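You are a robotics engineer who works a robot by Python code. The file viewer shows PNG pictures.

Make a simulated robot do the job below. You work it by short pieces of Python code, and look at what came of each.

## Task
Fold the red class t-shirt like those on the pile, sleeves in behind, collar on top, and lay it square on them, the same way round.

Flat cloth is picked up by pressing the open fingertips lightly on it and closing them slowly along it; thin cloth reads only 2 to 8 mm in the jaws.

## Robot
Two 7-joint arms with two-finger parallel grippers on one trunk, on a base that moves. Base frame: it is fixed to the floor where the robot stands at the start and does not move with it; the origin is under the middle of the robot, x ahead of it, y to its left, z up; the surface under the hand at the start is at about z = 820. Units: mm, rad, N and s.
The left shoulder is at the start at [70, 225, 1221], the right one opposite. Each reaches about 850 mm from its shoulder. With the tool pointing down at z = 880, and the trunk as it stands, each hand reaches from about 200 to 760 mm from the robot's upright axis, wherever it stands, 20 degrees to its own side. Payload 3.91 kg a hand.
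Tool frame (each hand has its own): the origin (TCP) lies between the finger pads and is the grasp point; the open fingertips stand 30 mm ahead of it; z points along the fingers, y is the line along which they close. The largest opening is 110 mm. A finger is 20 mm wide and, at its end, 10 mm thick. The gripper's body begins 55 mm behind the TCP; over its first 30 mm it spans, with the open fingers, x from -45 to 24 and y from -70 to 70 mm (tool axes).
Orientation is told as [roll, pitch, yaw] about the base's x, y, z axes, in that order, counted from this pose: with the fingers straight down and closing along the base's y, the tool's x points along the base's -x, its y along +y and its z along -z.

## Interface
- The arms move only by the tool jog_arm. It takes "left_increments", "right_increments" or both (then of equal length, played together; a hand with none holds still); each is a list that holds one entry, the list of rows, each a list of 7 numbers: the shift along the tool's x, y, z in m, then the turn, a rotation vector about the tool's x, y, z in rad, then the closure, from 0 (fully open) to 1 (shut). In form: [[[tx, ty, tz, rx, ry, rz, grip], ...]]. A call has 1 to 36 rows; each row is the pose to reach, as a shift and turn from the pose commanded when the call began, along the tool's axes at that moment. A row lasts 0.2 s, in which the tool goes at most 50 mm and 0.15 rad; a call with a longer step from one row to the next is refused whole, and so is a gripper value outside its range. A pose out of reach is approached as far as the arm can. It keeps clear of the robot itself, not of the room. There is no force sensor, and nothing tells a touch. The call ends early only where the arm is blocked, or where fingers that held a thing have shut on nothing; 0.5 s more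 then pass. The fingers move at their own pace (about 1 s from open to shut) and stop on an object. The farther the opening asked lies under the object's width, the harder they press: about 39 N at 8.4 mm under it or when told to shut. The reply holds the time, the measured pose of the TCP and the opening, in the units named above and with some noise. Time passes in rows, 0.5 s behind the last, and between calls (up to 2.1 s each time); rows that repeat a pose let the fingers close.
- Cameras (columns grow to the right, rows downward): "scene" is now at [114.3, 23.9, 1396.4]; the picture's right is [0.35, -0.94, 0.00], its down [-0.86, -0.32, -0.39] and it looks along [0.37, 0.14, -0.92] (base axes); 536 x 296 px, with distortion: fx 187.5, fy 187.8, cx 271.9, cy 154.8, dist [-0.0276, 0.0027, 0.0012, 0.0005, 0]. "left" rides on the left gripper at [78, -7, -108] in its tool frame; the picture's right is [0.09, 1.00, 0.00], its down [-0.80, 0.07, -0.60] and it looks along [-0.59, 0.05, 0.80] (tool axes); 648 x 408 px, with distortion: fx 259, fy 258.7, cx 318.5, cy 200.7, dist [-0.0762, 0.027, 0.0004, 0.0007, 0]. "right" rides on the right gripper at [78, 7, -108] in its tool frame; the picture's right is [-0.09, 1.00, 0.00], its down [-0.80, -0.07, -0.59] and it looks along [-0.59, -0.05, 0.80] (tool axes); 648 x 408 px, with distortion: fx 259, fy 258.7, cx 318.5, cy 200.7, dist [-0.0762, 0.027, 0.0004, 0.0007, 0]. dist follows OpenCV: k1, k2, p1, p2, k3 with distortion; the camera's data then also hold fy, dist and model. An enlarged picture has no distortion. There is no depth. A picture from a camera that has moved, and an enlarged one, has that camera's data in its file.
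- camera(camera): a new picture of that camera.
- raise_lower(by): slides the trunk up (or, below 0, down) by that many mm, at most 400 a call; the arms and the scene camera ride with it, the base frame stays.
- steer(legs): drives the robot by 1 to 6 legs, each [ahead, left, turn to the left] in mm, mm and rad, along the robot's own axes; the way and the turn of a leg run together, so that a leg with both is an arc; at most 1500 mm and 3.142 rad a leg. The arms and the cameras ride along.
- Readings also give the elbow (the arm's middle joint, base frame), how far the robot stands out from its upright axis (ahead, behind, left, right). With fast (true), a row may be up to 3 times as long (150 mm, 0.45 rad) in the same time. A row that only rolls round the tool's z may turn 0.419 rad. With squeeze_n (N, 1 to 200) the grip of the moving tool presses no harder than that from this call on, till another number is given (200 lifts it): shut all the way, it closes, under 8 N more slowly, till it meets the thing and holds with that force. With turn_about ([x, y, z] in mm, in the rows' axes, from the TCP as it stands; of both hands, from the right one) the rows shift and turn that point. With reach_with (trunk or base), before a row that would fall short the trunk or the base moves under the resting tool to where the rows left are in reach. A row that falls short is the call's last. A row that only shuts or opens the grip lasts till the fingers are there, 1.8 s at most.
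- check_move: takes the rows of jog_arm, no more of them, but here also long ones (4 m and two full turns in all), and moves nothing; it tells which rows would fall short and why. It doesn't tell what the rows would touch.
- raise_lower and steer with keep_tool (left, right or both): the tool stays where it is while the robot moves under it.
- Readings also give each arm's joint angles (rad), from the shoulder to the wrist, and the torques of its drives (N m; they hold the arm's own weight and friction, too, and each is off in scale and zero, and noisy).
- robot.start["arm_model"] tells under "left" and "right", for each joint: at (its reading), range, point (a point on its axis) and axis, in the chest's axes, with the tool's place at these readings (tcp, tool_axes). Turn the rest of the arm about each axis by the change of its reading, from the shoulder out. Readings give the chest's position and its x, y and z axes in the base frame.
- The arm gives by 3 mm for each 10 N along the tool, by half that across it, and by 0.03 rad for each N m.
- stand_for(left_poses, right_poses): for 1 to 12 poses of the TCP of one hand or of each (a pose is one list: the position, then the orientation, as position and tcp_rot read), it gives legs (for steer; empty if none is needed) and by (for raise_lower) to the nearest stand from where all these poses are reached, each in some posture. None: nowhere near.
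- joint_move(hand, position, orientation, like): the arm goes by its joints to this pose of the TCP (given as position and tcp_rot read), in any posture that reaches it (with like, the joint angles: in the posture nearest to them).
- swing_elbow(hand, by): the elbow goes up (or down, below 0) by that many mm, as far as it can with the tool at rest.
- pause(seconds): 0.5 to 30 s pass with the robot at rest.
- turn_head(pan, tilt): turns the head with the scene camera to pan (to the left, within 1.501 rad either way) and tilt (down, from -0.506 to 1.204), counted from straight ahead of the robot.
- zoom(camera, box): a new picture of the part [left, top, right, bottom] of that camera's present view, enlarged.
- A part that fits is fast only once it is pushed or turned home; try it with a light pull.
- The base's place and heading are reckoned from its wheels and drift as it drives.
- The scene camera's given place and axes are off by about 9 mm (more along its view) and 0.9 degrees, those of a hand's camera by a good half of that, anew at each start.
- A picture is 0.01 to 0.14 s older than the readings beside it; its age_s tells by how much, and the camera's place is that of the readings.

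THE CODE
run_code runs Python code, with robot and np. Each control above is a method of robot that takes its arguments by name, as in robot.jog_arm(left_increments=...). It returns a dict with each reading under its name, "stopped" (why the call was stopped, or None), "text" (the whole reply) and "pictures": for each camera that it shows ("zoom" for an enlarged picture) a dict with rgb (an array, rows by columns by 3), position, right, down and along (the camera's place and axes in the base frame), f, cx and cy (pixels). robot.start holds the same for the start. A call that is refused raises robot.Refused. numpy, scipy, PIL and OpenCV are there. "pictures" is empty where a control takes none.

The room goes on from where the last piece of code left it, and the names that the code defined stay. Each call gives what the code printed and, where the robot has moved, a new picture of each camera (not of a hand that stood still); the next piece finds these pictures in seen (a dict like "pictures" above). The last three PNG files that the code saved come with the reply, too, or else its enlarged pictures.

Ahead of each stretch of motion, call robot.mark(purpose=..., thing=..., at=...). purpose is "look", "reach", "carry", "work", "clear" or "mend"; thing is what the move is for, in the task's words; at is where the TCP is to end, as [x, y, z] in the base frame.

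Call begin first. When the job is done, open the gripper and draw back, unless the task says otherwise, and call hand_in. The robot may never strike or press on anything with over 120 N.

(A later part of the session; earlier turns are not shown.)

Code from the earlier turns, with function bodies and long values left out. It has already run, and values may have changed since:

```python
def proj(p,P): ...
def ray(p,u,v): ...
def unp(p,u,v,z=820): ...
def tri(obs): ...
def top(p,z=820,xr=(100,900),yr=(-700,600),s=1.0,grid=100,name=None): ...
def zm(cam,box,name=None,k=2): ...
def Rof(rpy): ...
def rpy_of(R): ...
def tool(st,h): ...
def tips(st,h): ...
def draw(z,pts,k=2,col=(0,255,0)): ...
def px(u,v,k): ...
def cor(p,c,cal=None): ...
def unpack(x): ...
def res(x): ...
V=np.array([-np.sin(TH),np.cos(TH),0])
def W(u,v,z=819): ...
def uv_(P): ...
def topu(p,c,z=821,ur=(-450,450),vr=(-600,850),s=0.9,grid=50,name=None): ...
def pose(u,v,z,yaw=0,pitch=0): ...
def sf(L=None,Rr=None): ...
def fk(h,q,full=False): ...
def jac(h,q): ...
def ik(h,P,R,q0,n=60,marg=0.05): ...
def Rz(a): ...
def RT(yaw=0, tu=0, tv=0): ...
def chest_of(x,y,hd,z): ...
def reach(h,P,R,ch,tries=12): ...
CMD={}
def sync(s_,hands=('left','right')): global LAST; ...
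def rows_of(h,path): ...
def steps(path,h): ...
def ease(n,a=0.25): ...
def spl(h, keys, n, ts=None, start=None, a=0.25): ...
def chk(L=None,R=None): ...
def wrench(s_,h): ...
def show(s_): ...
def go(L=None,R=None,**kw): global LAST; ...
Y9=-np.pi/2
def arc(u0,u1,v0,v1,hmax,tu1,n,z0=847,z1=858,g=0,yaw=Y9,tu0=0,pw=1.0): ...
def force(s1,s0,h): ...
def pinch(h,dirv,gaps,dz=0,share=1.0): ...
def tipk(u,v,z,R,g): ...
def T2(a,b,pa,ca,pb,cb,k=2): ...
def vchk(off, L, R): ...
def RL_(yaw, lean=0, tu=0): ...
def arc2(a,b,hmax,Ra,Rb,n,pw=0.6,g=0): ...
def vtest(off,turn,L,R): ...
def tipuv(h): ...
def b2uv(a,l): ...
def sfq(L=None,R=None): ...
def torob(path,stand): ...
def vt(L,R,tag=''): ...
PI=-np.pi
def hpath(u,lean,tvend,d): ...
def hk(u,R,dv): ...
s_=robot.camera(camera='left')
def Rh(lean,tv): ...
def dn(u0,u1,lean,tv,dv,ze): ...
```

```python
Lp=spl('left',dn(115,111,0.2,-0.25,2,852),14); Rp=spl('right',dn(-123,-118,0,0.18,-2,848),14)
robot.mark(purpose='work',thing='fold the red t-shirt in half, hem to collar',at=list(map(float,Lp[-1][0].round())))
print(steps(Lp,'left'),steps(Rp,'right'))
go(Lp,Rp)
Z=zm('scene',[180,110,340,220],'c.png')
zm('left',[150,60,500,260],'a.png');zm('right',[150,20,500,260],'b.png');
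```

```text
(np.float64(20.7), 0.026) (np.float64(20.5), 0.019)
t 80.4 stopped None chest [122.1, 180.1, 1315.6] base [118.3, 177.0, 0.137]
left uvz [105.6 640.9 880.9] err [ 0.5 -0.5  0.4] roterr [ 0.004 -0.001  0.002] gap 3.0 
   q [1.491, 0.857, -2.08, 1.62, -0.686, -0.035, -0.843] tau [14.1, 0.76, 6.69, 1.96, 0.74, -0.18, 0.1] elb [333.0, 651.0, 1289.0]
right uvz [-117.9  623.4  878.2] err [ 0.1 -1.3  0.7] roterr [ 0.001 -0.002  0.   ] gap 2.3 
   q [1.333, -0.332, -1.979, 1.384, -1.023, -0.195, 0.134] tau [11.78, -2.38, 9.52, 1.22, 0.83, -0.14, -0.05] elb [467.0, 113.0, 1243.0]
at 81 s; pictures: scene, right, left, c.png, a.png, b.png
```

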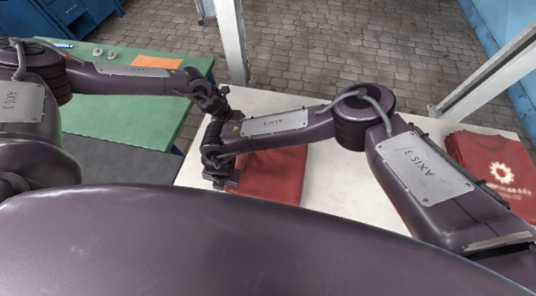

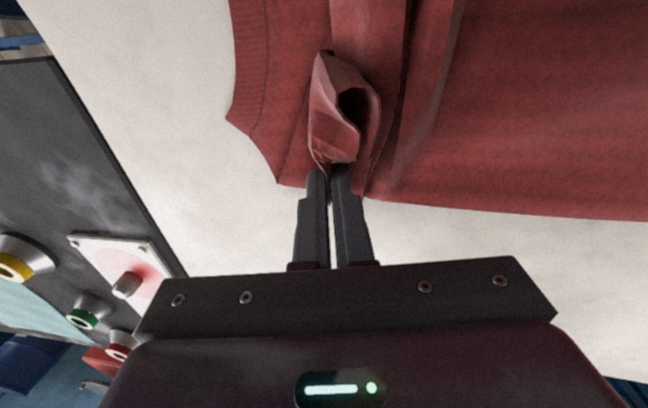

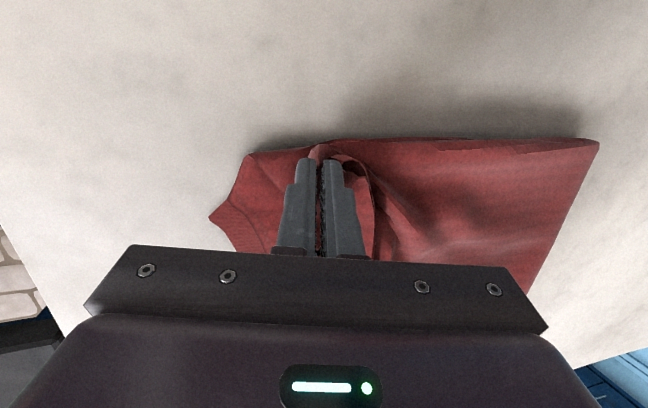

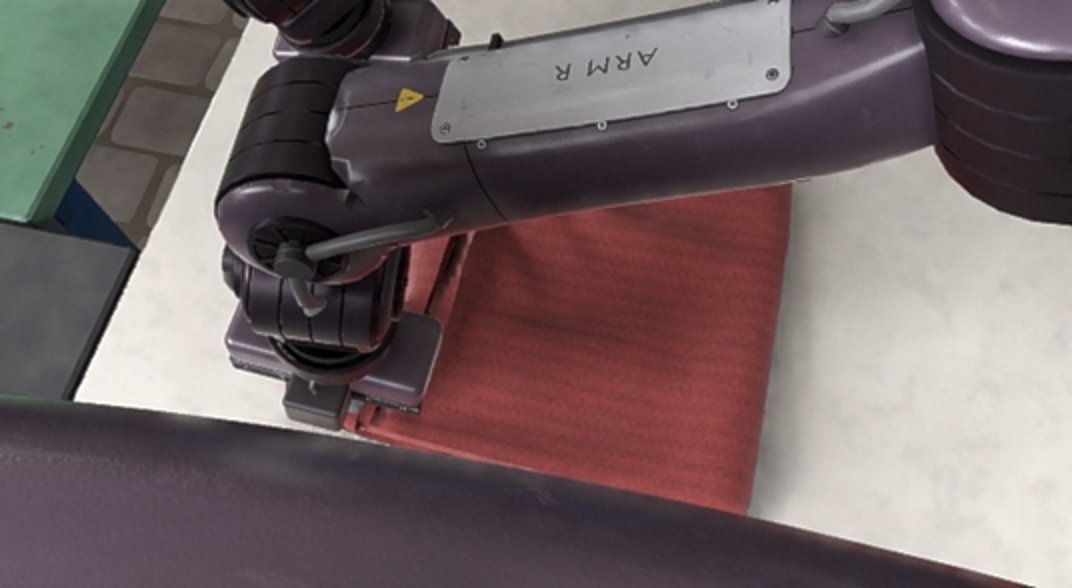

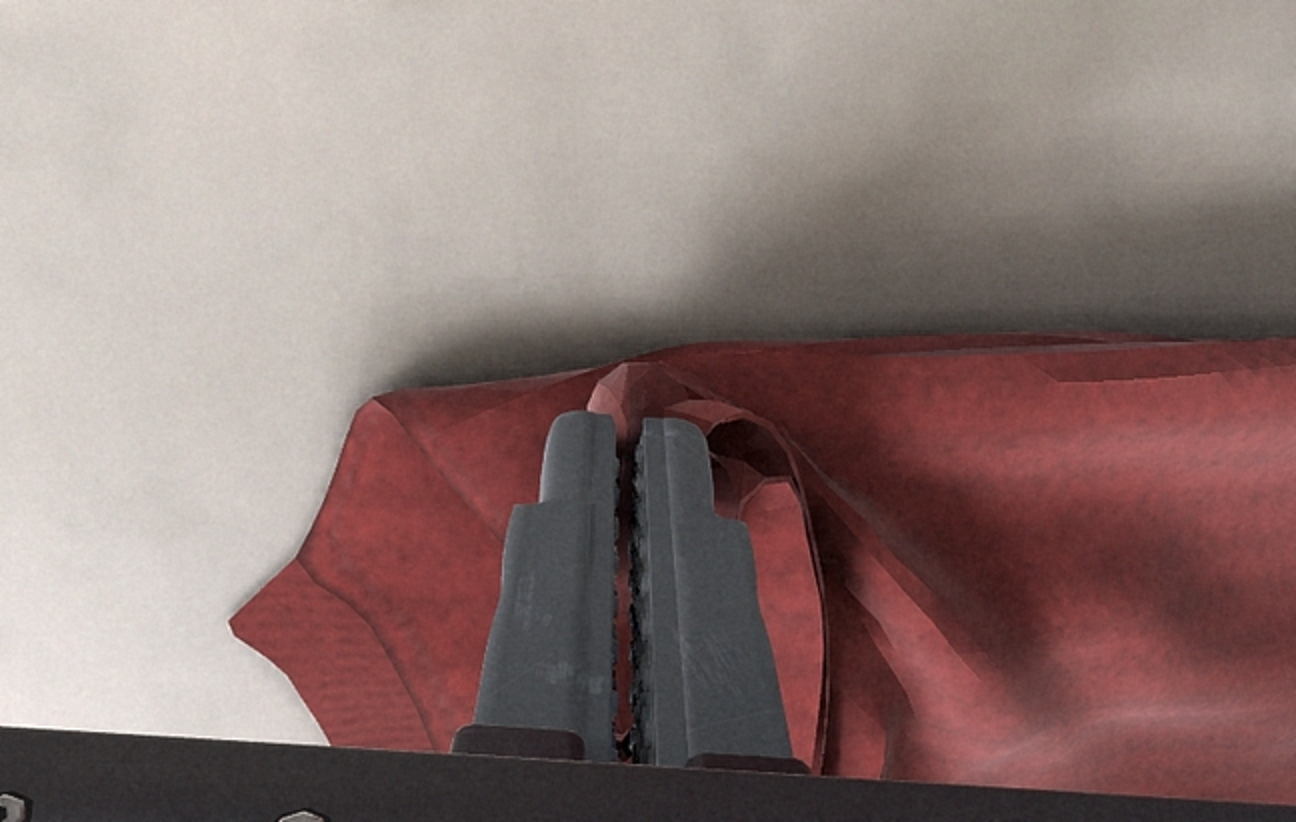

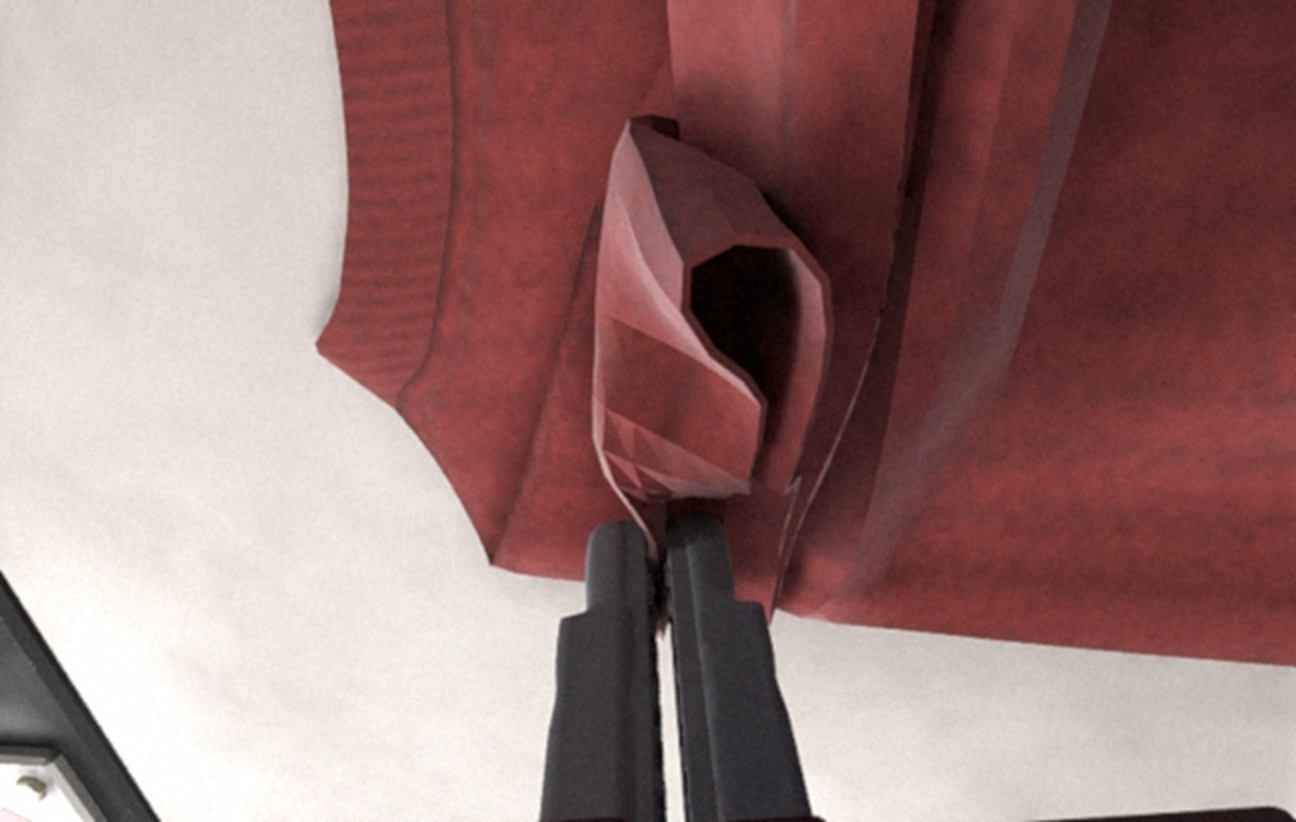

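```python
topu(seen['left'],'left',z=840,ur=(-20,200),vr=(300,750),s=2.8,grid=20,name='a.png')
topu(seen['right'],'right',z=840,ur=(-200,0),vr=(300,750),s=2.8,grid=20,name='b.png')
topu(Z,'scene',z=838,ur=(-200,200),vr=(300,750),s=2.5,grid=20,name='c.png');
```

```text
at 81 s; pictures: a.png, b.png, c.png
```

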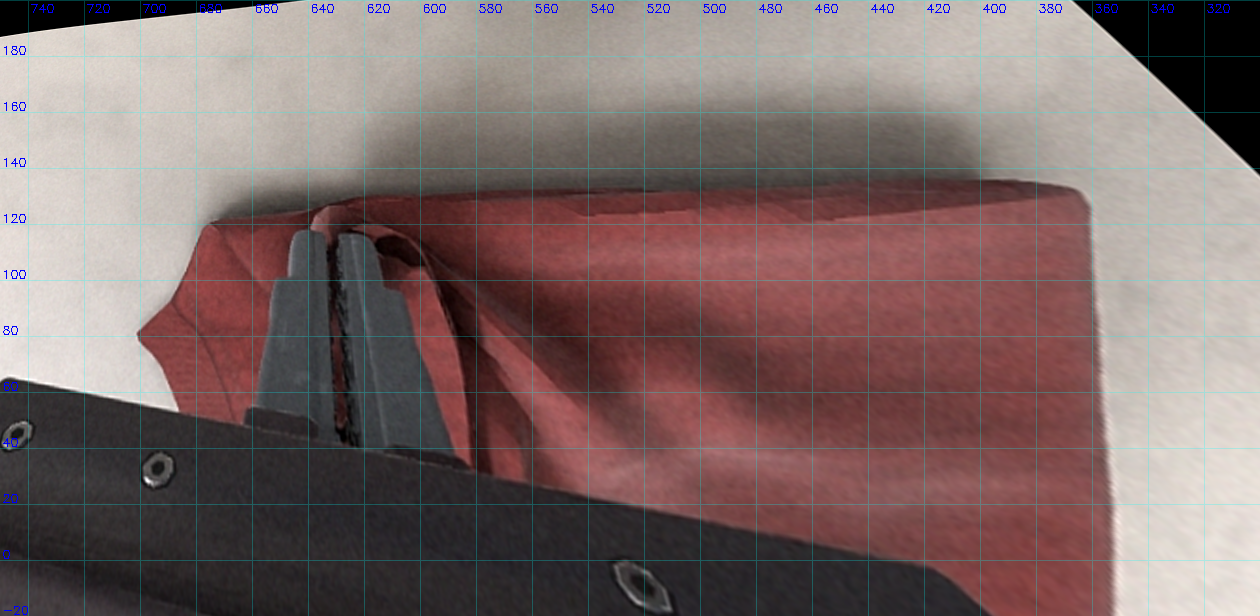

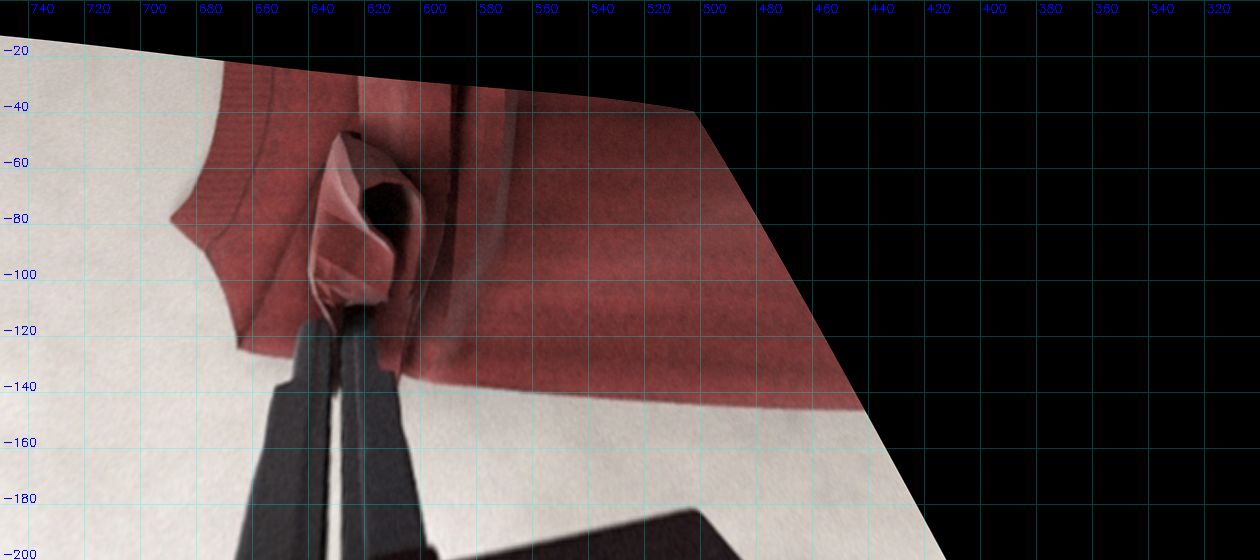

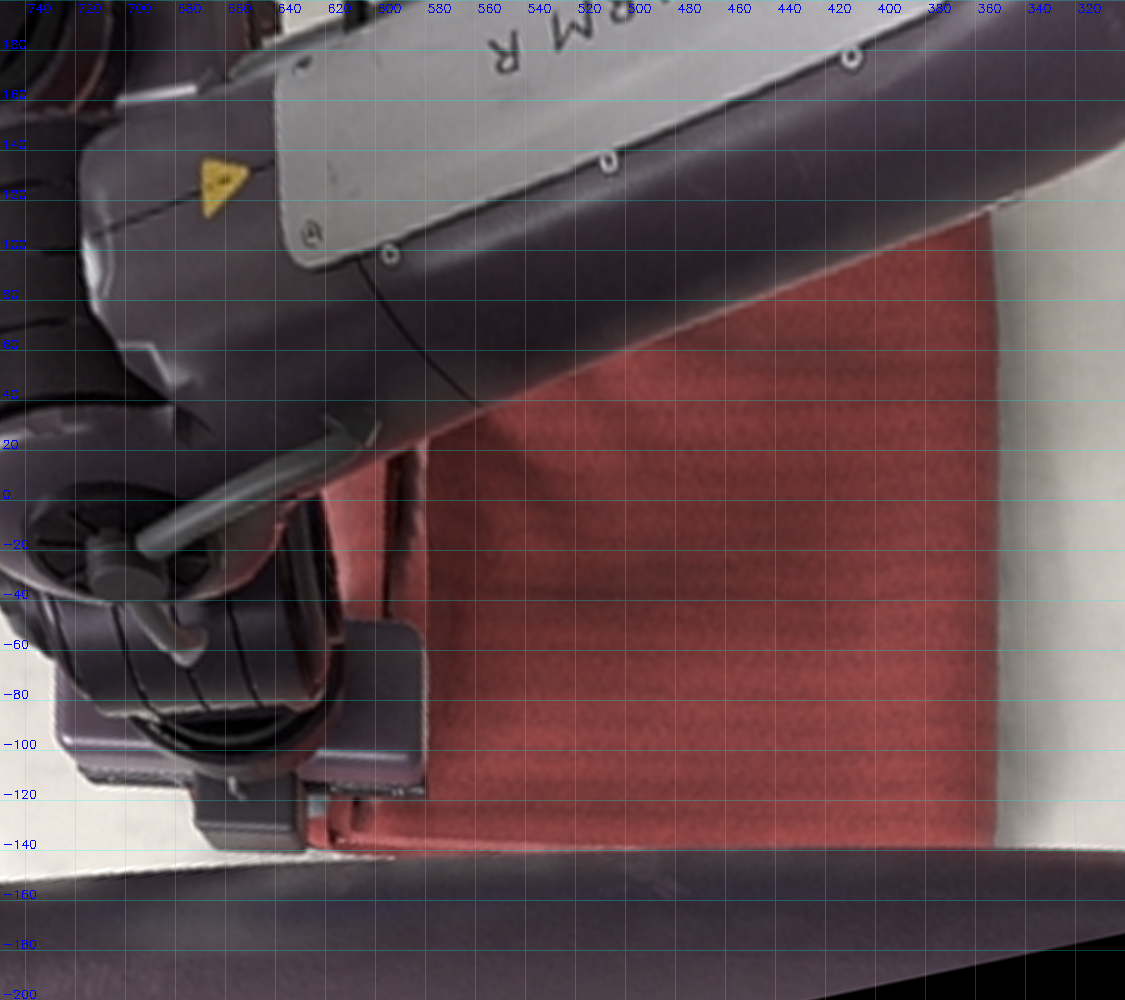

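```python
Lp=spl('left',[tipk(111,628,852,Rh(0.15,-0.05),52),tipk(108,642,846,Rh(0.1,0.1),52),tipk(108,690,843,Rh(0.1,0.15),36),tipk(100,685,900,Rh(0.1,0.1),50)],16,ts=[0,.25,.42,.72,1],a=0.05)
Rp=spl('right',[tipk(-118,624,851,Rh(0,0.2),52),tipk(-115,638,847,Rh(0,0.3),52),tipk(-113,682,842,Rh(0,0.45),30),tipk(-118,640,915,Rh(0,0.4),40)],16,ts=[0,.25,.42,.72,1],a=0.05)
t=robot.check_move(left_increments=[rows_of('left',Lp)],right_increments=[rows_of('right',Rp)])['text']; print(t,steps(Lp,'left'),steps(Rp,'right'),[round(p[2]) for p in Lp])
robot.mark(purpose='clear',thing='hem of the red t-shirt',at=list(map(float,Lp[-1][0].round())))
if 'every row' in t:
    go(Lp,Rp)
    pl=robot.camera(camera='left')['pictures']['left']; pr=robot.camera(camera='right')['pictures']['right']
    topu(pl,'left',z=840,ur=(-60,200),vr=(300,750),s=2.8,grid=20,name='a.png')
    topu(pr,'right',z=840,ur=(-200,40),vr=(300,750),s=2.8,grid=20,name='b.png')
```

```text
every row is in reach (np.float64(18.6), 0.061) (np.float64(27.5), 0.038) [9, 23, 36, 50, 52, 52, 51, 48, 44, 41, 37, 38, 41, 45, 48, 50]
t 84.2 stopped None chest [122.3, 179.2, 1316.3] base [118.3, 177.0, 0.137]
left uvz [ 97.1 681.2 930.2] err [ 0.1 -0.8  0.5] roterr [-0.    -0.    -0.001] gap 50.5 
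   q [1.665, 0.744, -2.117, 1.642, -1.098, -0.108, -0.689] tau [15.34, -1.16, 7.16, 1.15, 0.08, -0.26, 0.1] elb [360.0, 629.0, 1328.0]
right uvz [-118.1  626.1  943.1] err [-0.1 -2.2  0.5] roterr [0.005 0.003 0.   ] gap 38.8 
   q [1.374, -0.117, -1.84, 1.665, -0.93, -0.29, 0.113] tau [12.18, -2.41, 10.5, 1.45, 1.06, -0.08, -0.09] elb [496.0, 56.0, 1253.0]
at 84 s; pictures: scene, right, left, a.png, b.png
```

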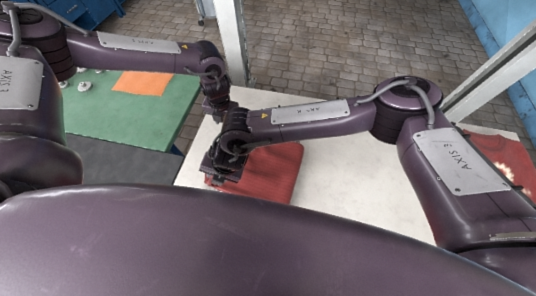

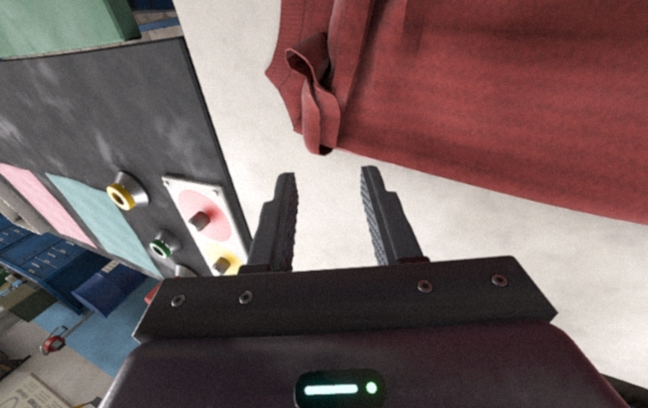

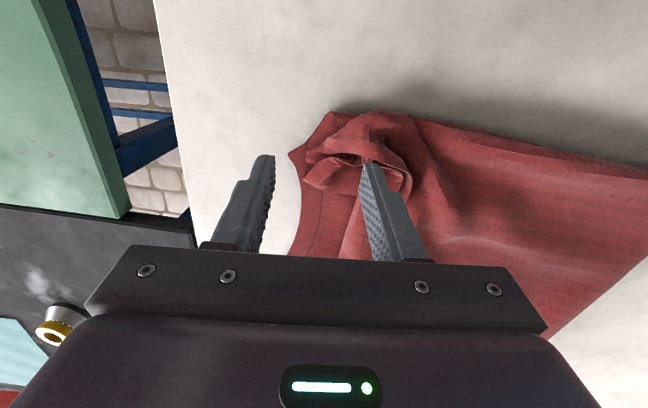

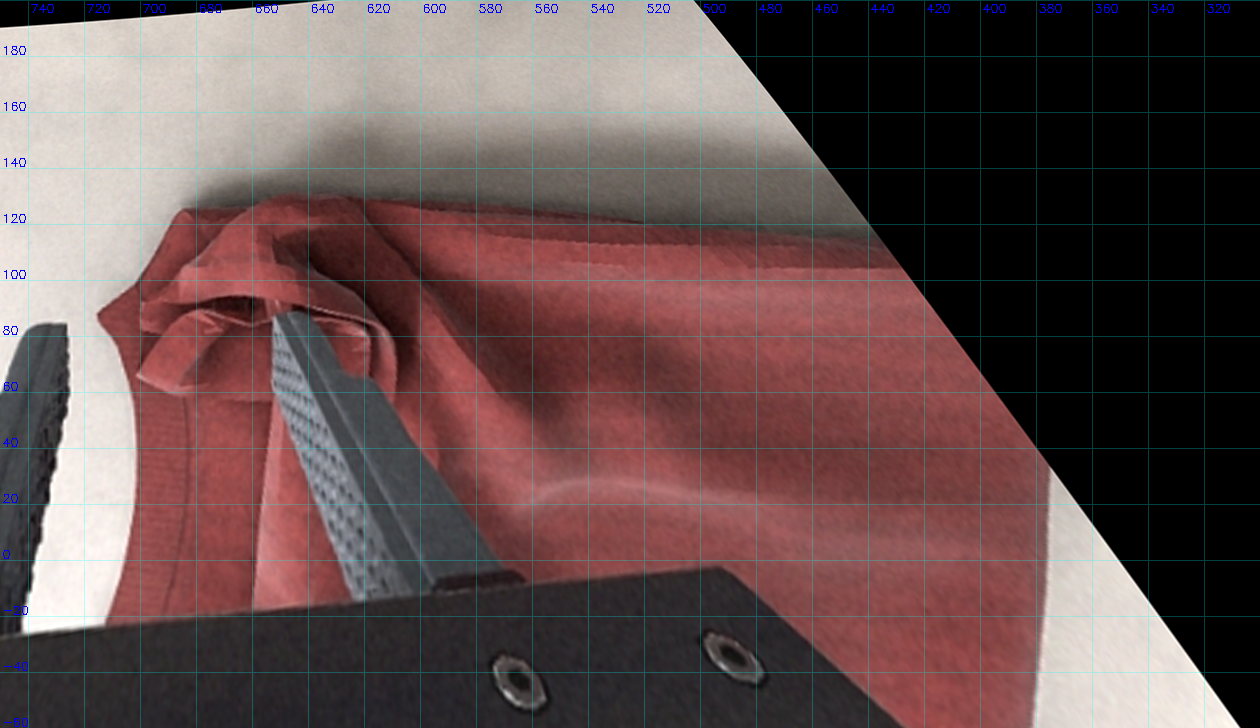

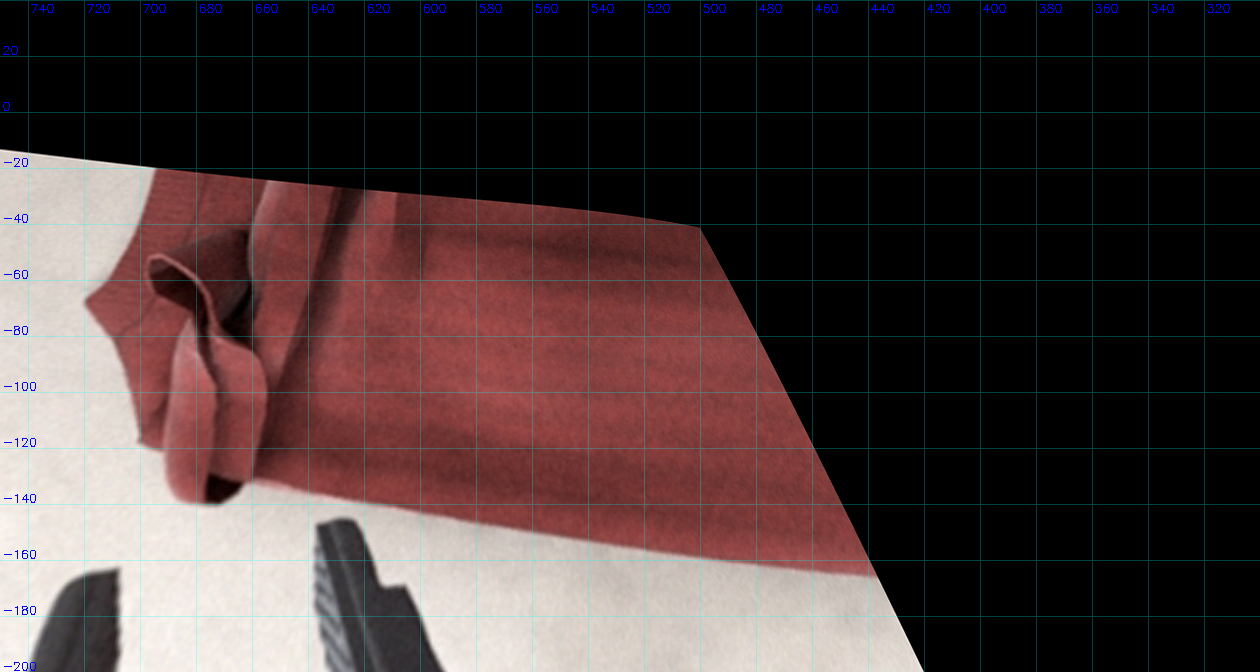

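```python
A4=dict(seen)
ZL4=zm('left',[280,95,460,235],'a.png'); ZR4=zm('right',[240,0,440,170],'b.png')
```

```text
at 84 s; pictures: a.png, b.png
```

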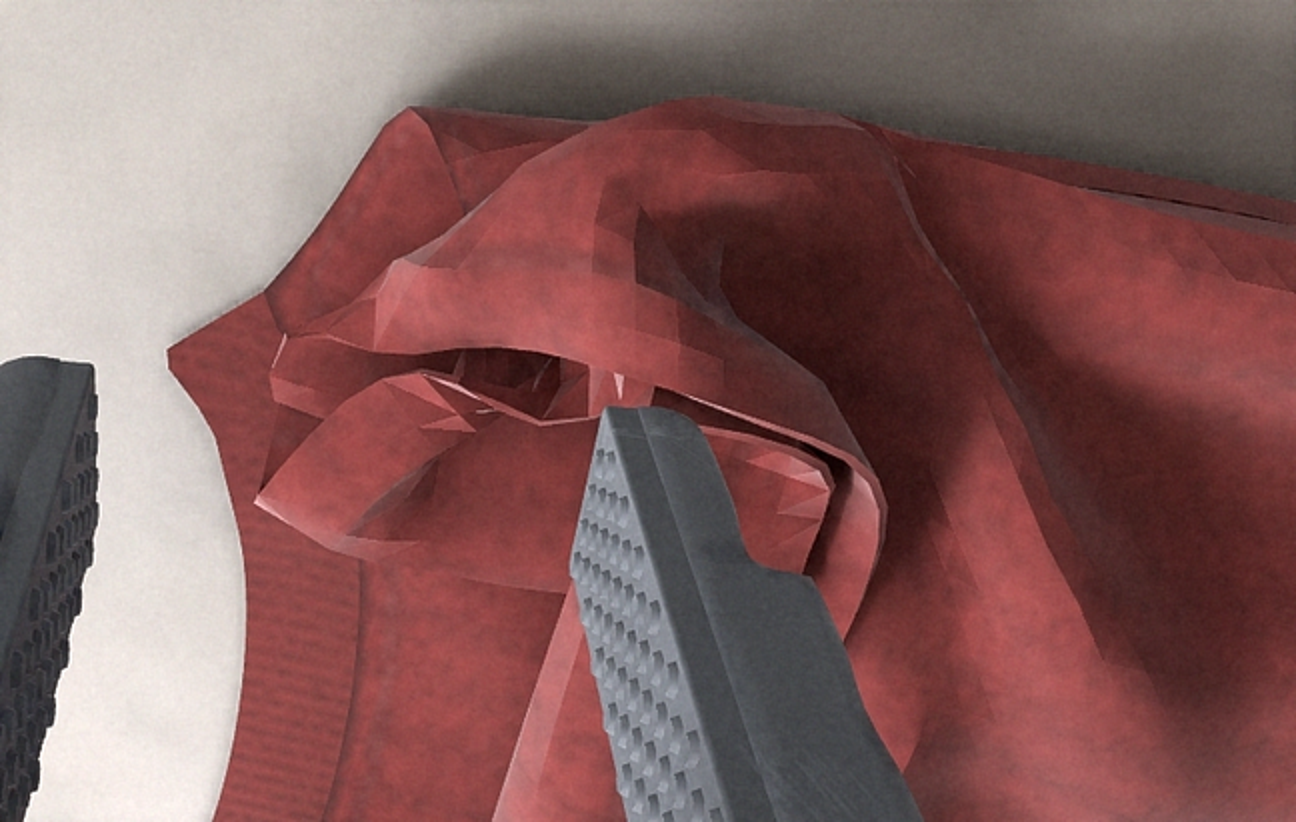

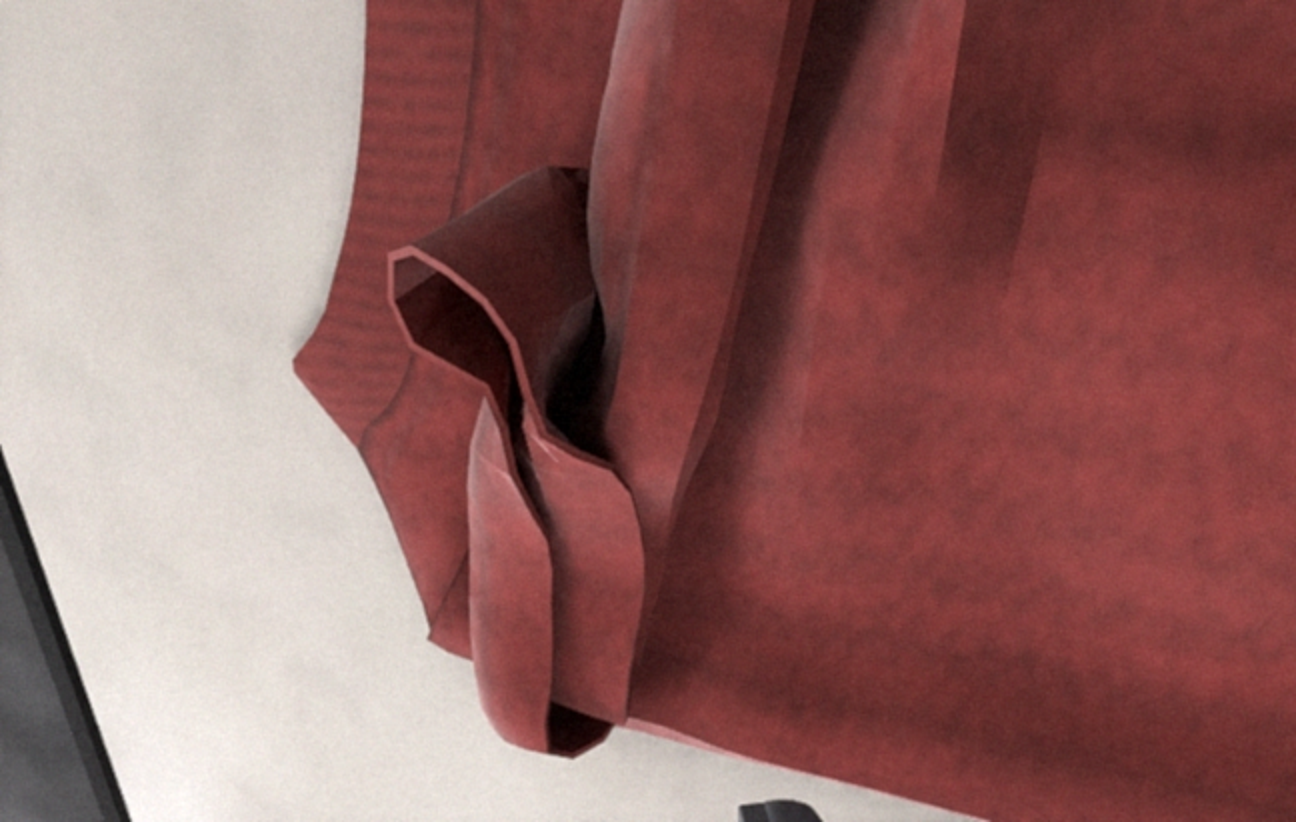

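```python
Rp=spl('right',[tipk(-80,520,915,RT(-2.4,tv=0.25),60),tipk(-35,440,885,RT(Y9-0.08,tv=0.15),80)],15)
Lp=spl('left',[tipk(85,680,930,RT(-2.5),70),tipk(40,640,925,RT(Y9-0.08),100)],15)
t=robot.check_move(left_increments=[rows_of('left',Lp)],right_increments=[rows_of('right',Rp)])['text']; print(t,steps(Lp,'left'),steps(Rp,'right'))
robot.mark(purpose='mend',thing='flatten the curled hem of the red t-shirt',at=list(map(float,Lp[-1][0].round())))
if 'every row' in t:
    go(Lp,Rp)
    Z=zm('scene',[180,110,340,220],'c.png')
```

```text
every row is in reach (np.float64(9.3), 0.158) (np.float64(18.4), 0.147)
Traceback (most recent call last):
  File "code55", line 7, in <module>
    go(Lp,Rp)
    ~~^^^^^^^
  File "code12", line 44, in go
    s_=robot.jog_arm(**kw); LAST=s_
Refused: row 5 steps farther than a row can; nothing moved
at 84 s; pictures: scene
```

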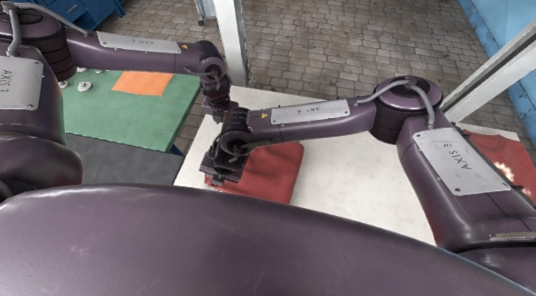

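```python
Rp=spl('right',[tipk(-80,530,915,RT(-2.4,tv=0.3),60),tipk(-35,450,885,RT(Y9-0.08,tv=0.25),80)],16,ts=[0,.5,1])
Lp=spl('left',[tipk(80,675,925,RT(-2.4),70),tipk(40,640,925,RT(Y9-0.08),100)],16,ts=[0,.5,1])
t=robot.check_move(left_increments=[rows_of('left',Lp)],right_increments=[rows_of('right',Rp)])['text']; print(t,steps(Lp,'left'),steps(Rp,'right'))
robot.mark(purpose='mend',thing='flatten the curled hem of the red t-shirt',at=list(map(float,Lp[-1][0].round())))
if 'every row' in t:
    go(Lp,Rp)
    Z=zm('scene',[180,110,340,220],'c.png')
```

```text
every row is in reach (np.float64(9.2), 0.12) (np.float64(18.4), 0.119)
t 88.0 stopped None chest [122.5, 178.9, 1314.6] base [118.3, 177.0, 0.137]
left uvz [ 40.2 639.  955.7] err [ 0.2 -1.   0.7] roterr [0.007 0.004 0.001] gap 100.3 
   q [1.553, 0.84, -1.859, 1.822, -1.286, -0.091, 0.885] tau [14.03, 0.32, 7.06, 1.86, 0.06, -0.16, 0.07] elb [340.0, 647.0, 1306.0]
right uvz [-35.2 441.7 914.3] err [-0.2 -0.9  0.2] roterr [0.001 0.004 0.002] gap 79.4 
   q [1.695, 0.236, -2.213, 1.88, -0.696, -0.063, -1.487] tau [14.35, -0.35, 8.61, -0.44, 0.71, -0.13, -0.04] elb [516.0, -51.0, 1339.0]
at 88 s; pictures: scene, right, left, c.png
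```

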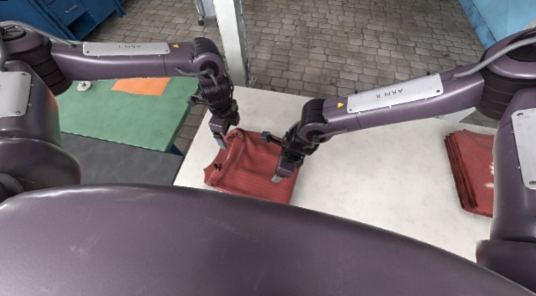

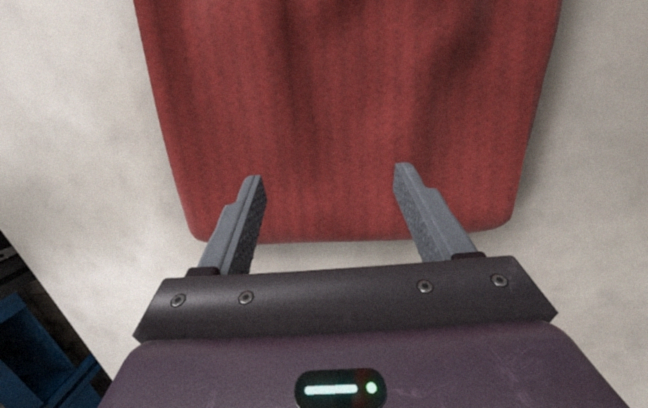

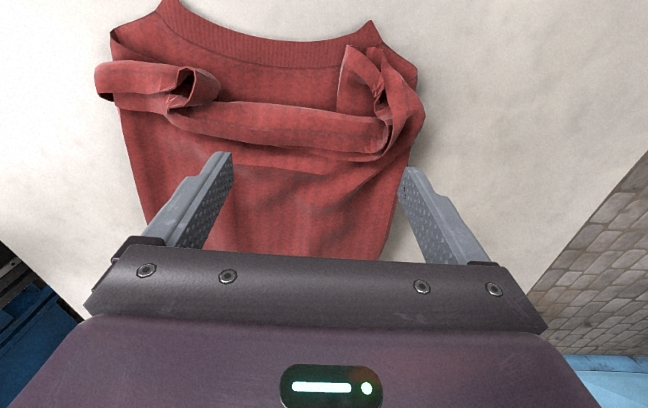

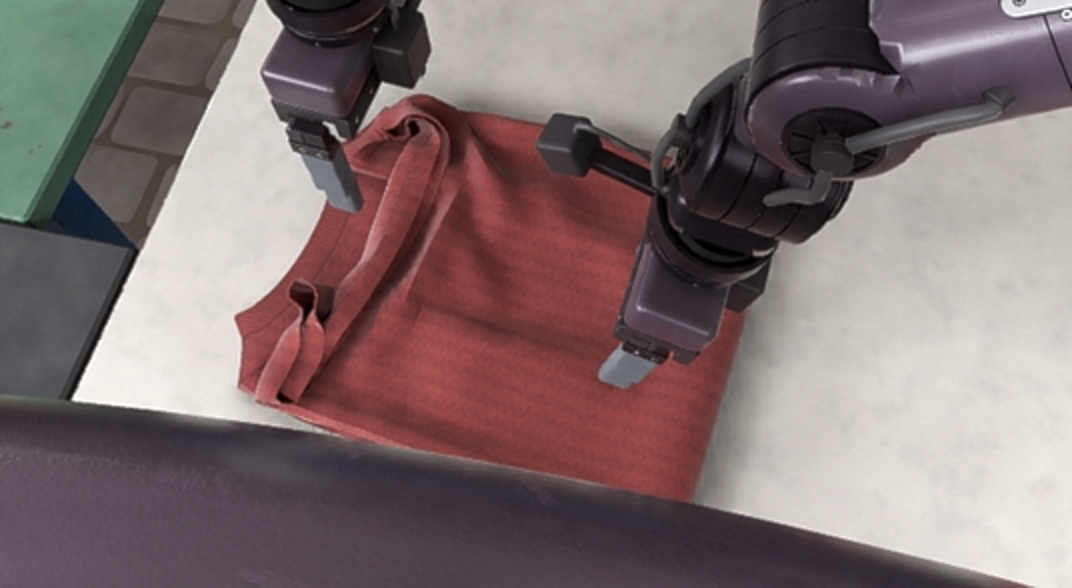

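```python
A5=dict(seen)
ZL5=zm('left',[80,0,440,200],'a.png'); ZS5=zm('scene',[198,125,262,195],'b.png')
topu(seen['left'],'left',z=845,ur=(-180,180),vr=(480,760),s=3,grid=20,name='c.png');
```

```text
at 88 s; pictures: a.png, b.png, c.png
```

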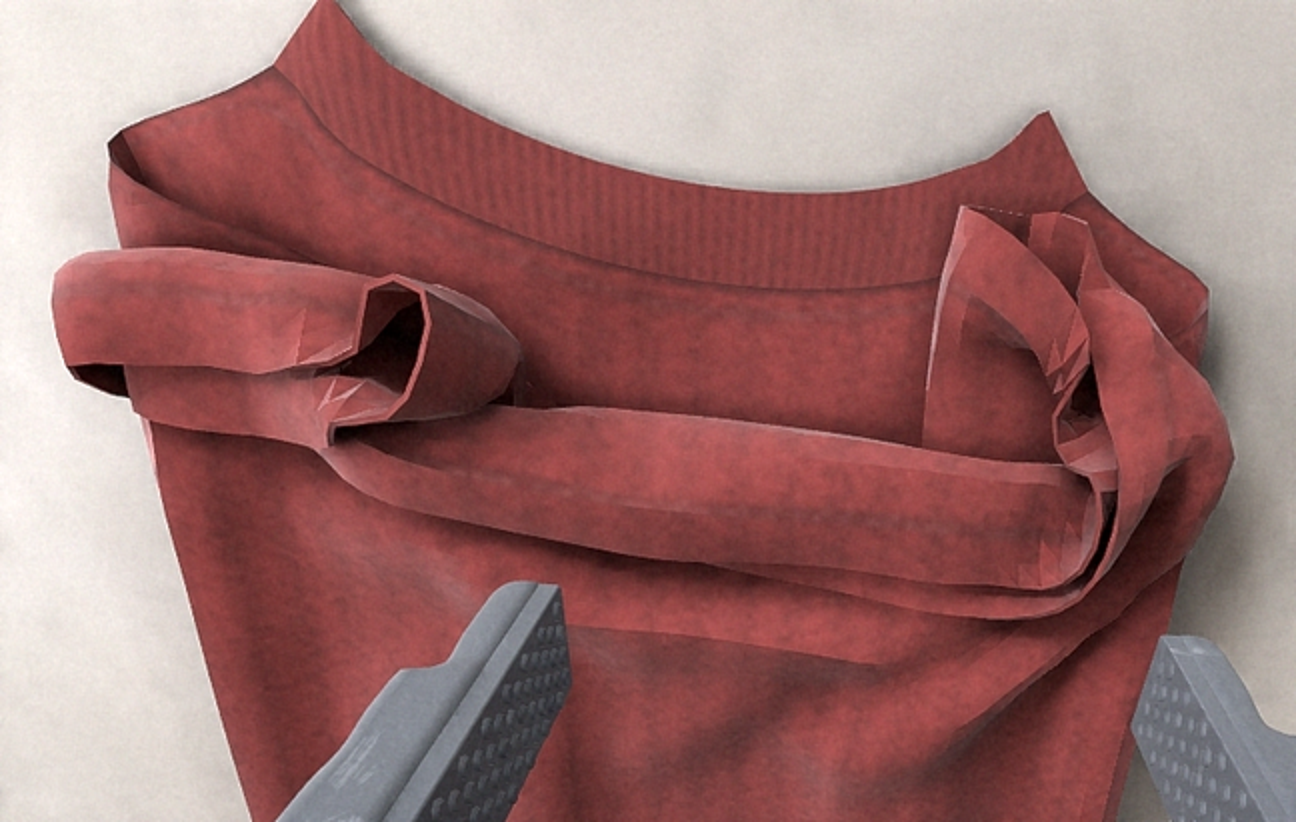

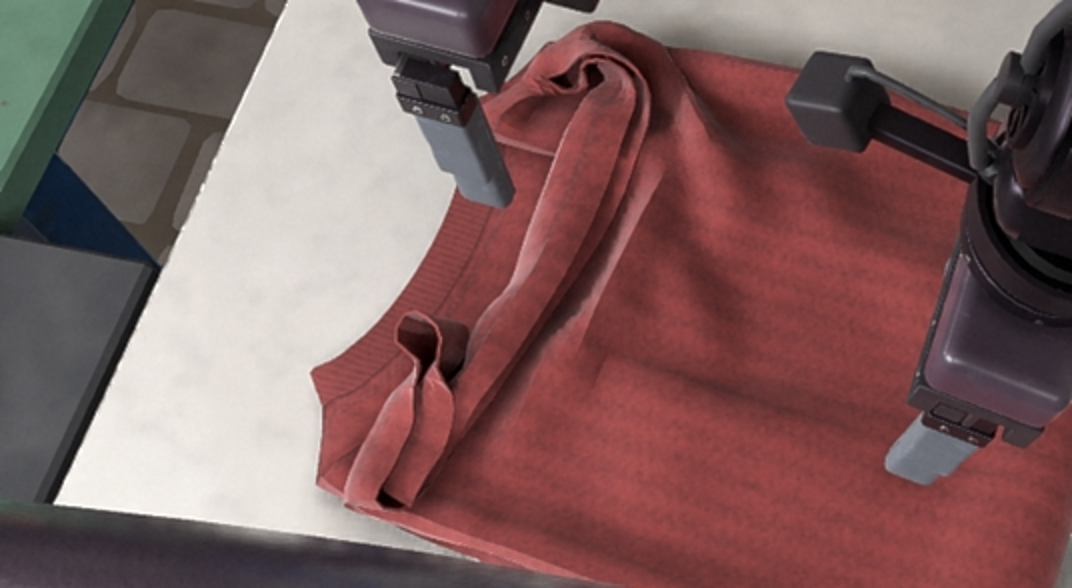

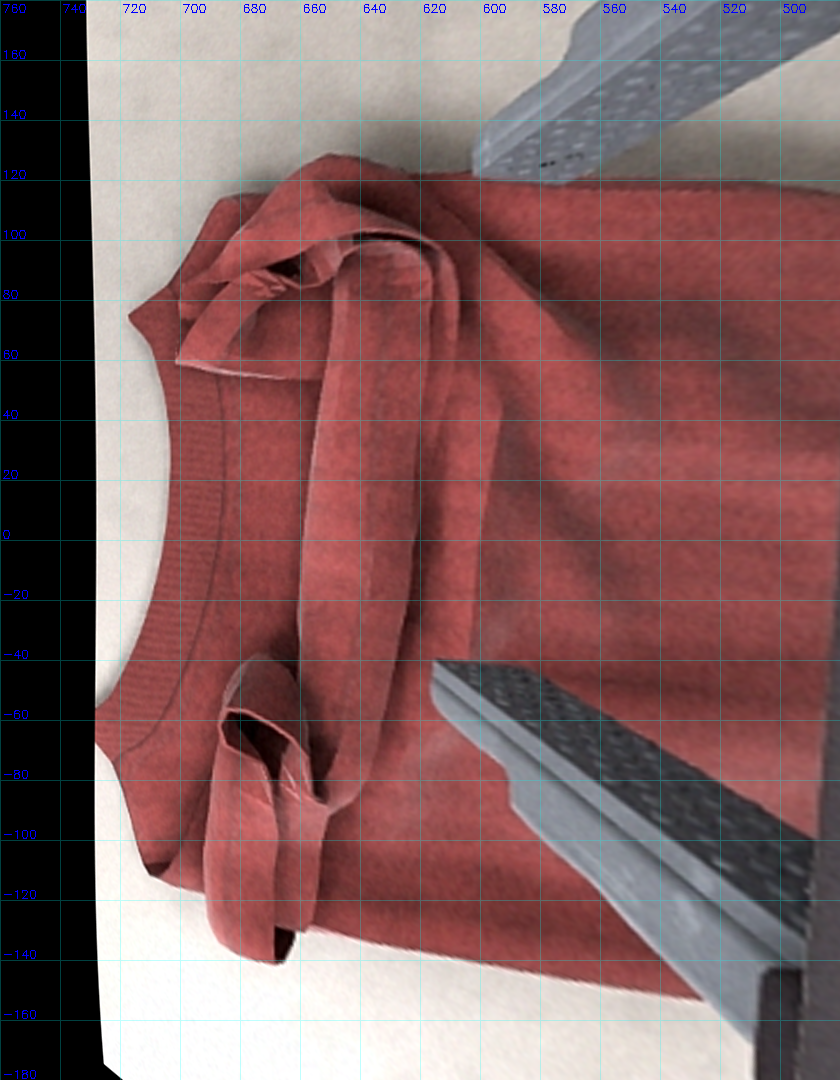

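```python
for n,a,b in (('collar tip near',(328,-3),(311,371)),('shoulder near',(112,140),(317,484)),('near tube top',(395,278),(410,313)),('near outer corner',(54,290),(345,500)),('near inner corner',(135,411),(412,505)),('far curl top',(1102,480),(622,62)),('far flap seam',(922,445),(555,155)),('far bulge',(1232,458),(605,22)),('ridge end',(880,665),(660,172))):
    print(n,T2(a,b,ZL5,'left',ZS5,'scene'))
print(T2((395,278),(408,248),ZL5,'left',ZR4,'right'),T2((54,290),(545,752),ZL5,'left',ZR4,'right'))
print(T2((962,207),(257,500),ZL5,'left',ZL4,'left'),T2((1102,480),(700,425),ZL5,'left',ZL4,'left'),T2((1047,112),(168,352),ZL5,'left',ZL4,'left'))
```

```text
collar tip near (array([-71.5, 734.5, 819.6]), [array([0.7, 0.9]), array([-0.4,  0. ])])
shoulder near (array([-123.7,  709.5,  825.5]), [array([1.3, 1.4]), array([-0.7,  0.1])])
near tube top (array([-51.5, 685.9, 861.1]), [array([8. , 8.6]), array([-4.3,  1.1])])
near outer corner (array([-133.2,  684.5,  848.7]), [array([-1. , -0.8]), array([ 0.5, -0.1])])
near inner corner (array([-129.2,  658. ,  846. ]), [array([1.5, 1.2]), array([-0.8,  0.2])])
far curl top (array([106.2, 638.6, 836.3]), [array([9.6, 6.2]), array([-3.4,  4.8])])
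far flap seam (array([ 53.4, 651.6, 839.4]), [array([-1.8, -1.5]), array([ 0.9, -0.8])])
far bulge (array([129.5, 649.7, 842.8]), [array([-0.1, -0. ]), array([ 0., -0.])])
ridge end (array([ 45.6, 596.7, 854. ]), [array([1.1, 0.8]), array([-0.5,  0.6])])
(array([-52.8, 686.8, 855.6]), [array([9.8, 4.2]), array([-4.9, 12.2])]) (array([-144.9,  681.5,  833.1]), [array([2.2, 0.5]), array([-0.8,  1.6])])
(array([ 61.3, 700.9, 831.2]), [array([ 0.7, -2.1]), array([2.5, 1.1])]) (array([ 94.4, 645.3, 857.6]), [array([-2.2,  7.8]), array([-12.7,  -5.4])]) (array([ 79.6, 718. , 819.8]), [array([ 0.9, -2.2]), array([2.5, 1. ])])
at 88 s; pictures: none, as the robot has not moved
```

```python
YP=Y9-0.095
Rp=spl('right',[tipk(-25,435,833,RT(YP,tv=0.3),80)],9)
Lp=spl('left',[tipk(5,585,895,RT(YP,tv=-0.12),108),tipk(-12,568,841,RT(YP,tv=-0.15),108)],9)
t=robot.check_move(left_increments=[rows_of('left',Lp)],right_increments=[rows_of('right',Rp)])['text']; print(t,steps(Lp,'left'),steps(Rp,'right'))
robot.mark(purpose='mend',thing='flatten the curled hem of the red t-shirt',at=list(map(float,Lp[-1][0].round())))
if 'every row' in t: go(Lp,Rp)
```

```text
every row is in reach (np.float64(19.0), 0.032) (np.float64(7.9), 0.007)
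t 90.2 stopped None chest [122.0, 178.4, 1316.6] base [118.3, 177.1, 0.137]
left uvz [-11.8 571.5 871.4] err [ 0.2 -1.   0.7] roterr [ 0.004 -0.002 -0.   ] gap 106.8 
   q [1.328, 0.785, -1.906, 1.85, -0.993, -0.227, 0.888] tau [12.32, 0.39, 6.59, 3.46, 0.26, -0.08, 0.12] elb [344.0, 636.0, 1256.0]
right uvz [-25.2 425.  862. ] err [-0.2 -1.2  0.3] roterr [0.003 0.004 0.002] gap 79.4 
   q [1.513, 0.323, -2.217, 1.766, -0.621, -0.119, -1.682] tau [14.48, -0.01, 7.63, 0.02, 0.71, -0.09, -0.05] elb [514.0, -77.0, 1288.0]
at 90 s; pictures: scene, right, left
```

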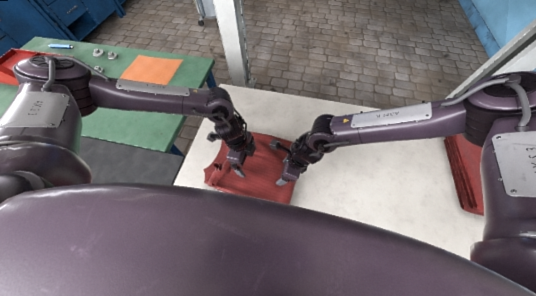

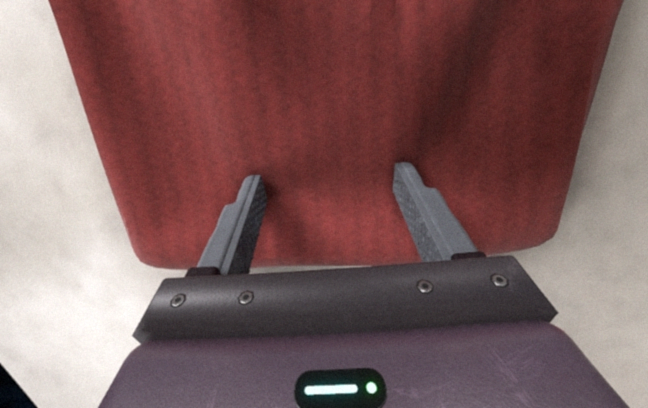

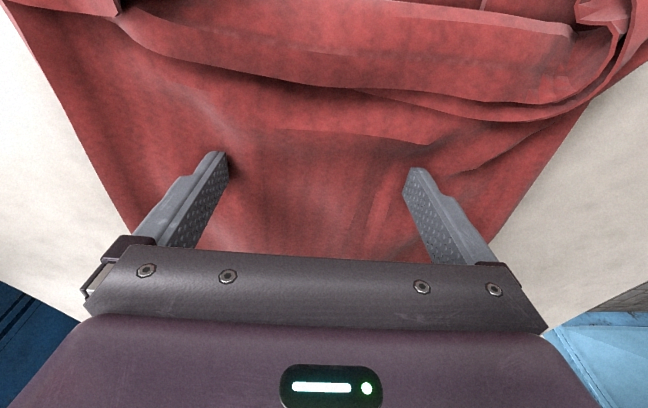

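```python
Lp=[tipk(-12,568,840,RT(YP,tv=-0.15),108)]+spl('left',[tipk(-8,610,839,RT(YP,tv=-0.05),108),tipk(-3,665,838,RT(YP),108),tipk(3,725,836,RT(YP),108),tipk(3,725,865,RT(YP),104),tipk(0,680,915,RT(YP),90)],19,ts=[0,.18,.42,.68,.8,1],a=0.1)
Rp=[tipk(-25,435,828.5,RT(YP,tv=0.3),80)]*len(Lp)
t=robot.check_move(left_increments=[rows_of('left',Lp)],right_increments=[rows_of('right',Rp)])['text']; print(t,steps(Lp,'left'),steps(Rp,'right'))
robot.mark(purpose='mend',thing='flatten the curled hem of the red t-shirt',at=list(map(float,Lp[-1][0].round())))
if 'every row' in t:
    go(Lp,Rp)
    ZS6=zm('scene',[190,120,310,210],'b.png')
    pl=robot.camera(camera='left')['pictures']['left']
    topu(pl,'left',z=838,ur=(-180,180),vr=(480,780),s=3,grid=20,name='c.png');
```

```text
every row is in reach (np.float64(20.3), 0.032) (np.float64(4.5), 0.0)
t 95.1 stopped None chest [121.1, 178.7, 1316.0] base [118.3, 177.0, 0.137]
left uvz [  0.3 678.7 945.9] err [ 0.3 -1.3  0.9] roterr [ 0.     0.    -0.001] gap 88.9 
   q [1.552, 1.019, -1.911, 1.955, -1.241, -0.145, 0.808] tau [11.49, -0.28, 6.87, 1.82, 0.04, -0.2, 0.12] elb [294.0, 676.0, 1306.0]
right uvz [-25.1 425.1 859.4] err [-0.1 -1.1  2.2] roterr [ 0.006 -0.005  0.004] gap 79.4 
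   q [1.489, 0.337, -2.194, 1.763, -0.637, -0.14, -1.707] tau [12.97, -0.2, 6.3, -0.28, 0.29, -0.22, -0.03] elb [512.0, -81.0, 1281.0]
at 95 s; pictures: scene, left, b.png, c.png
```

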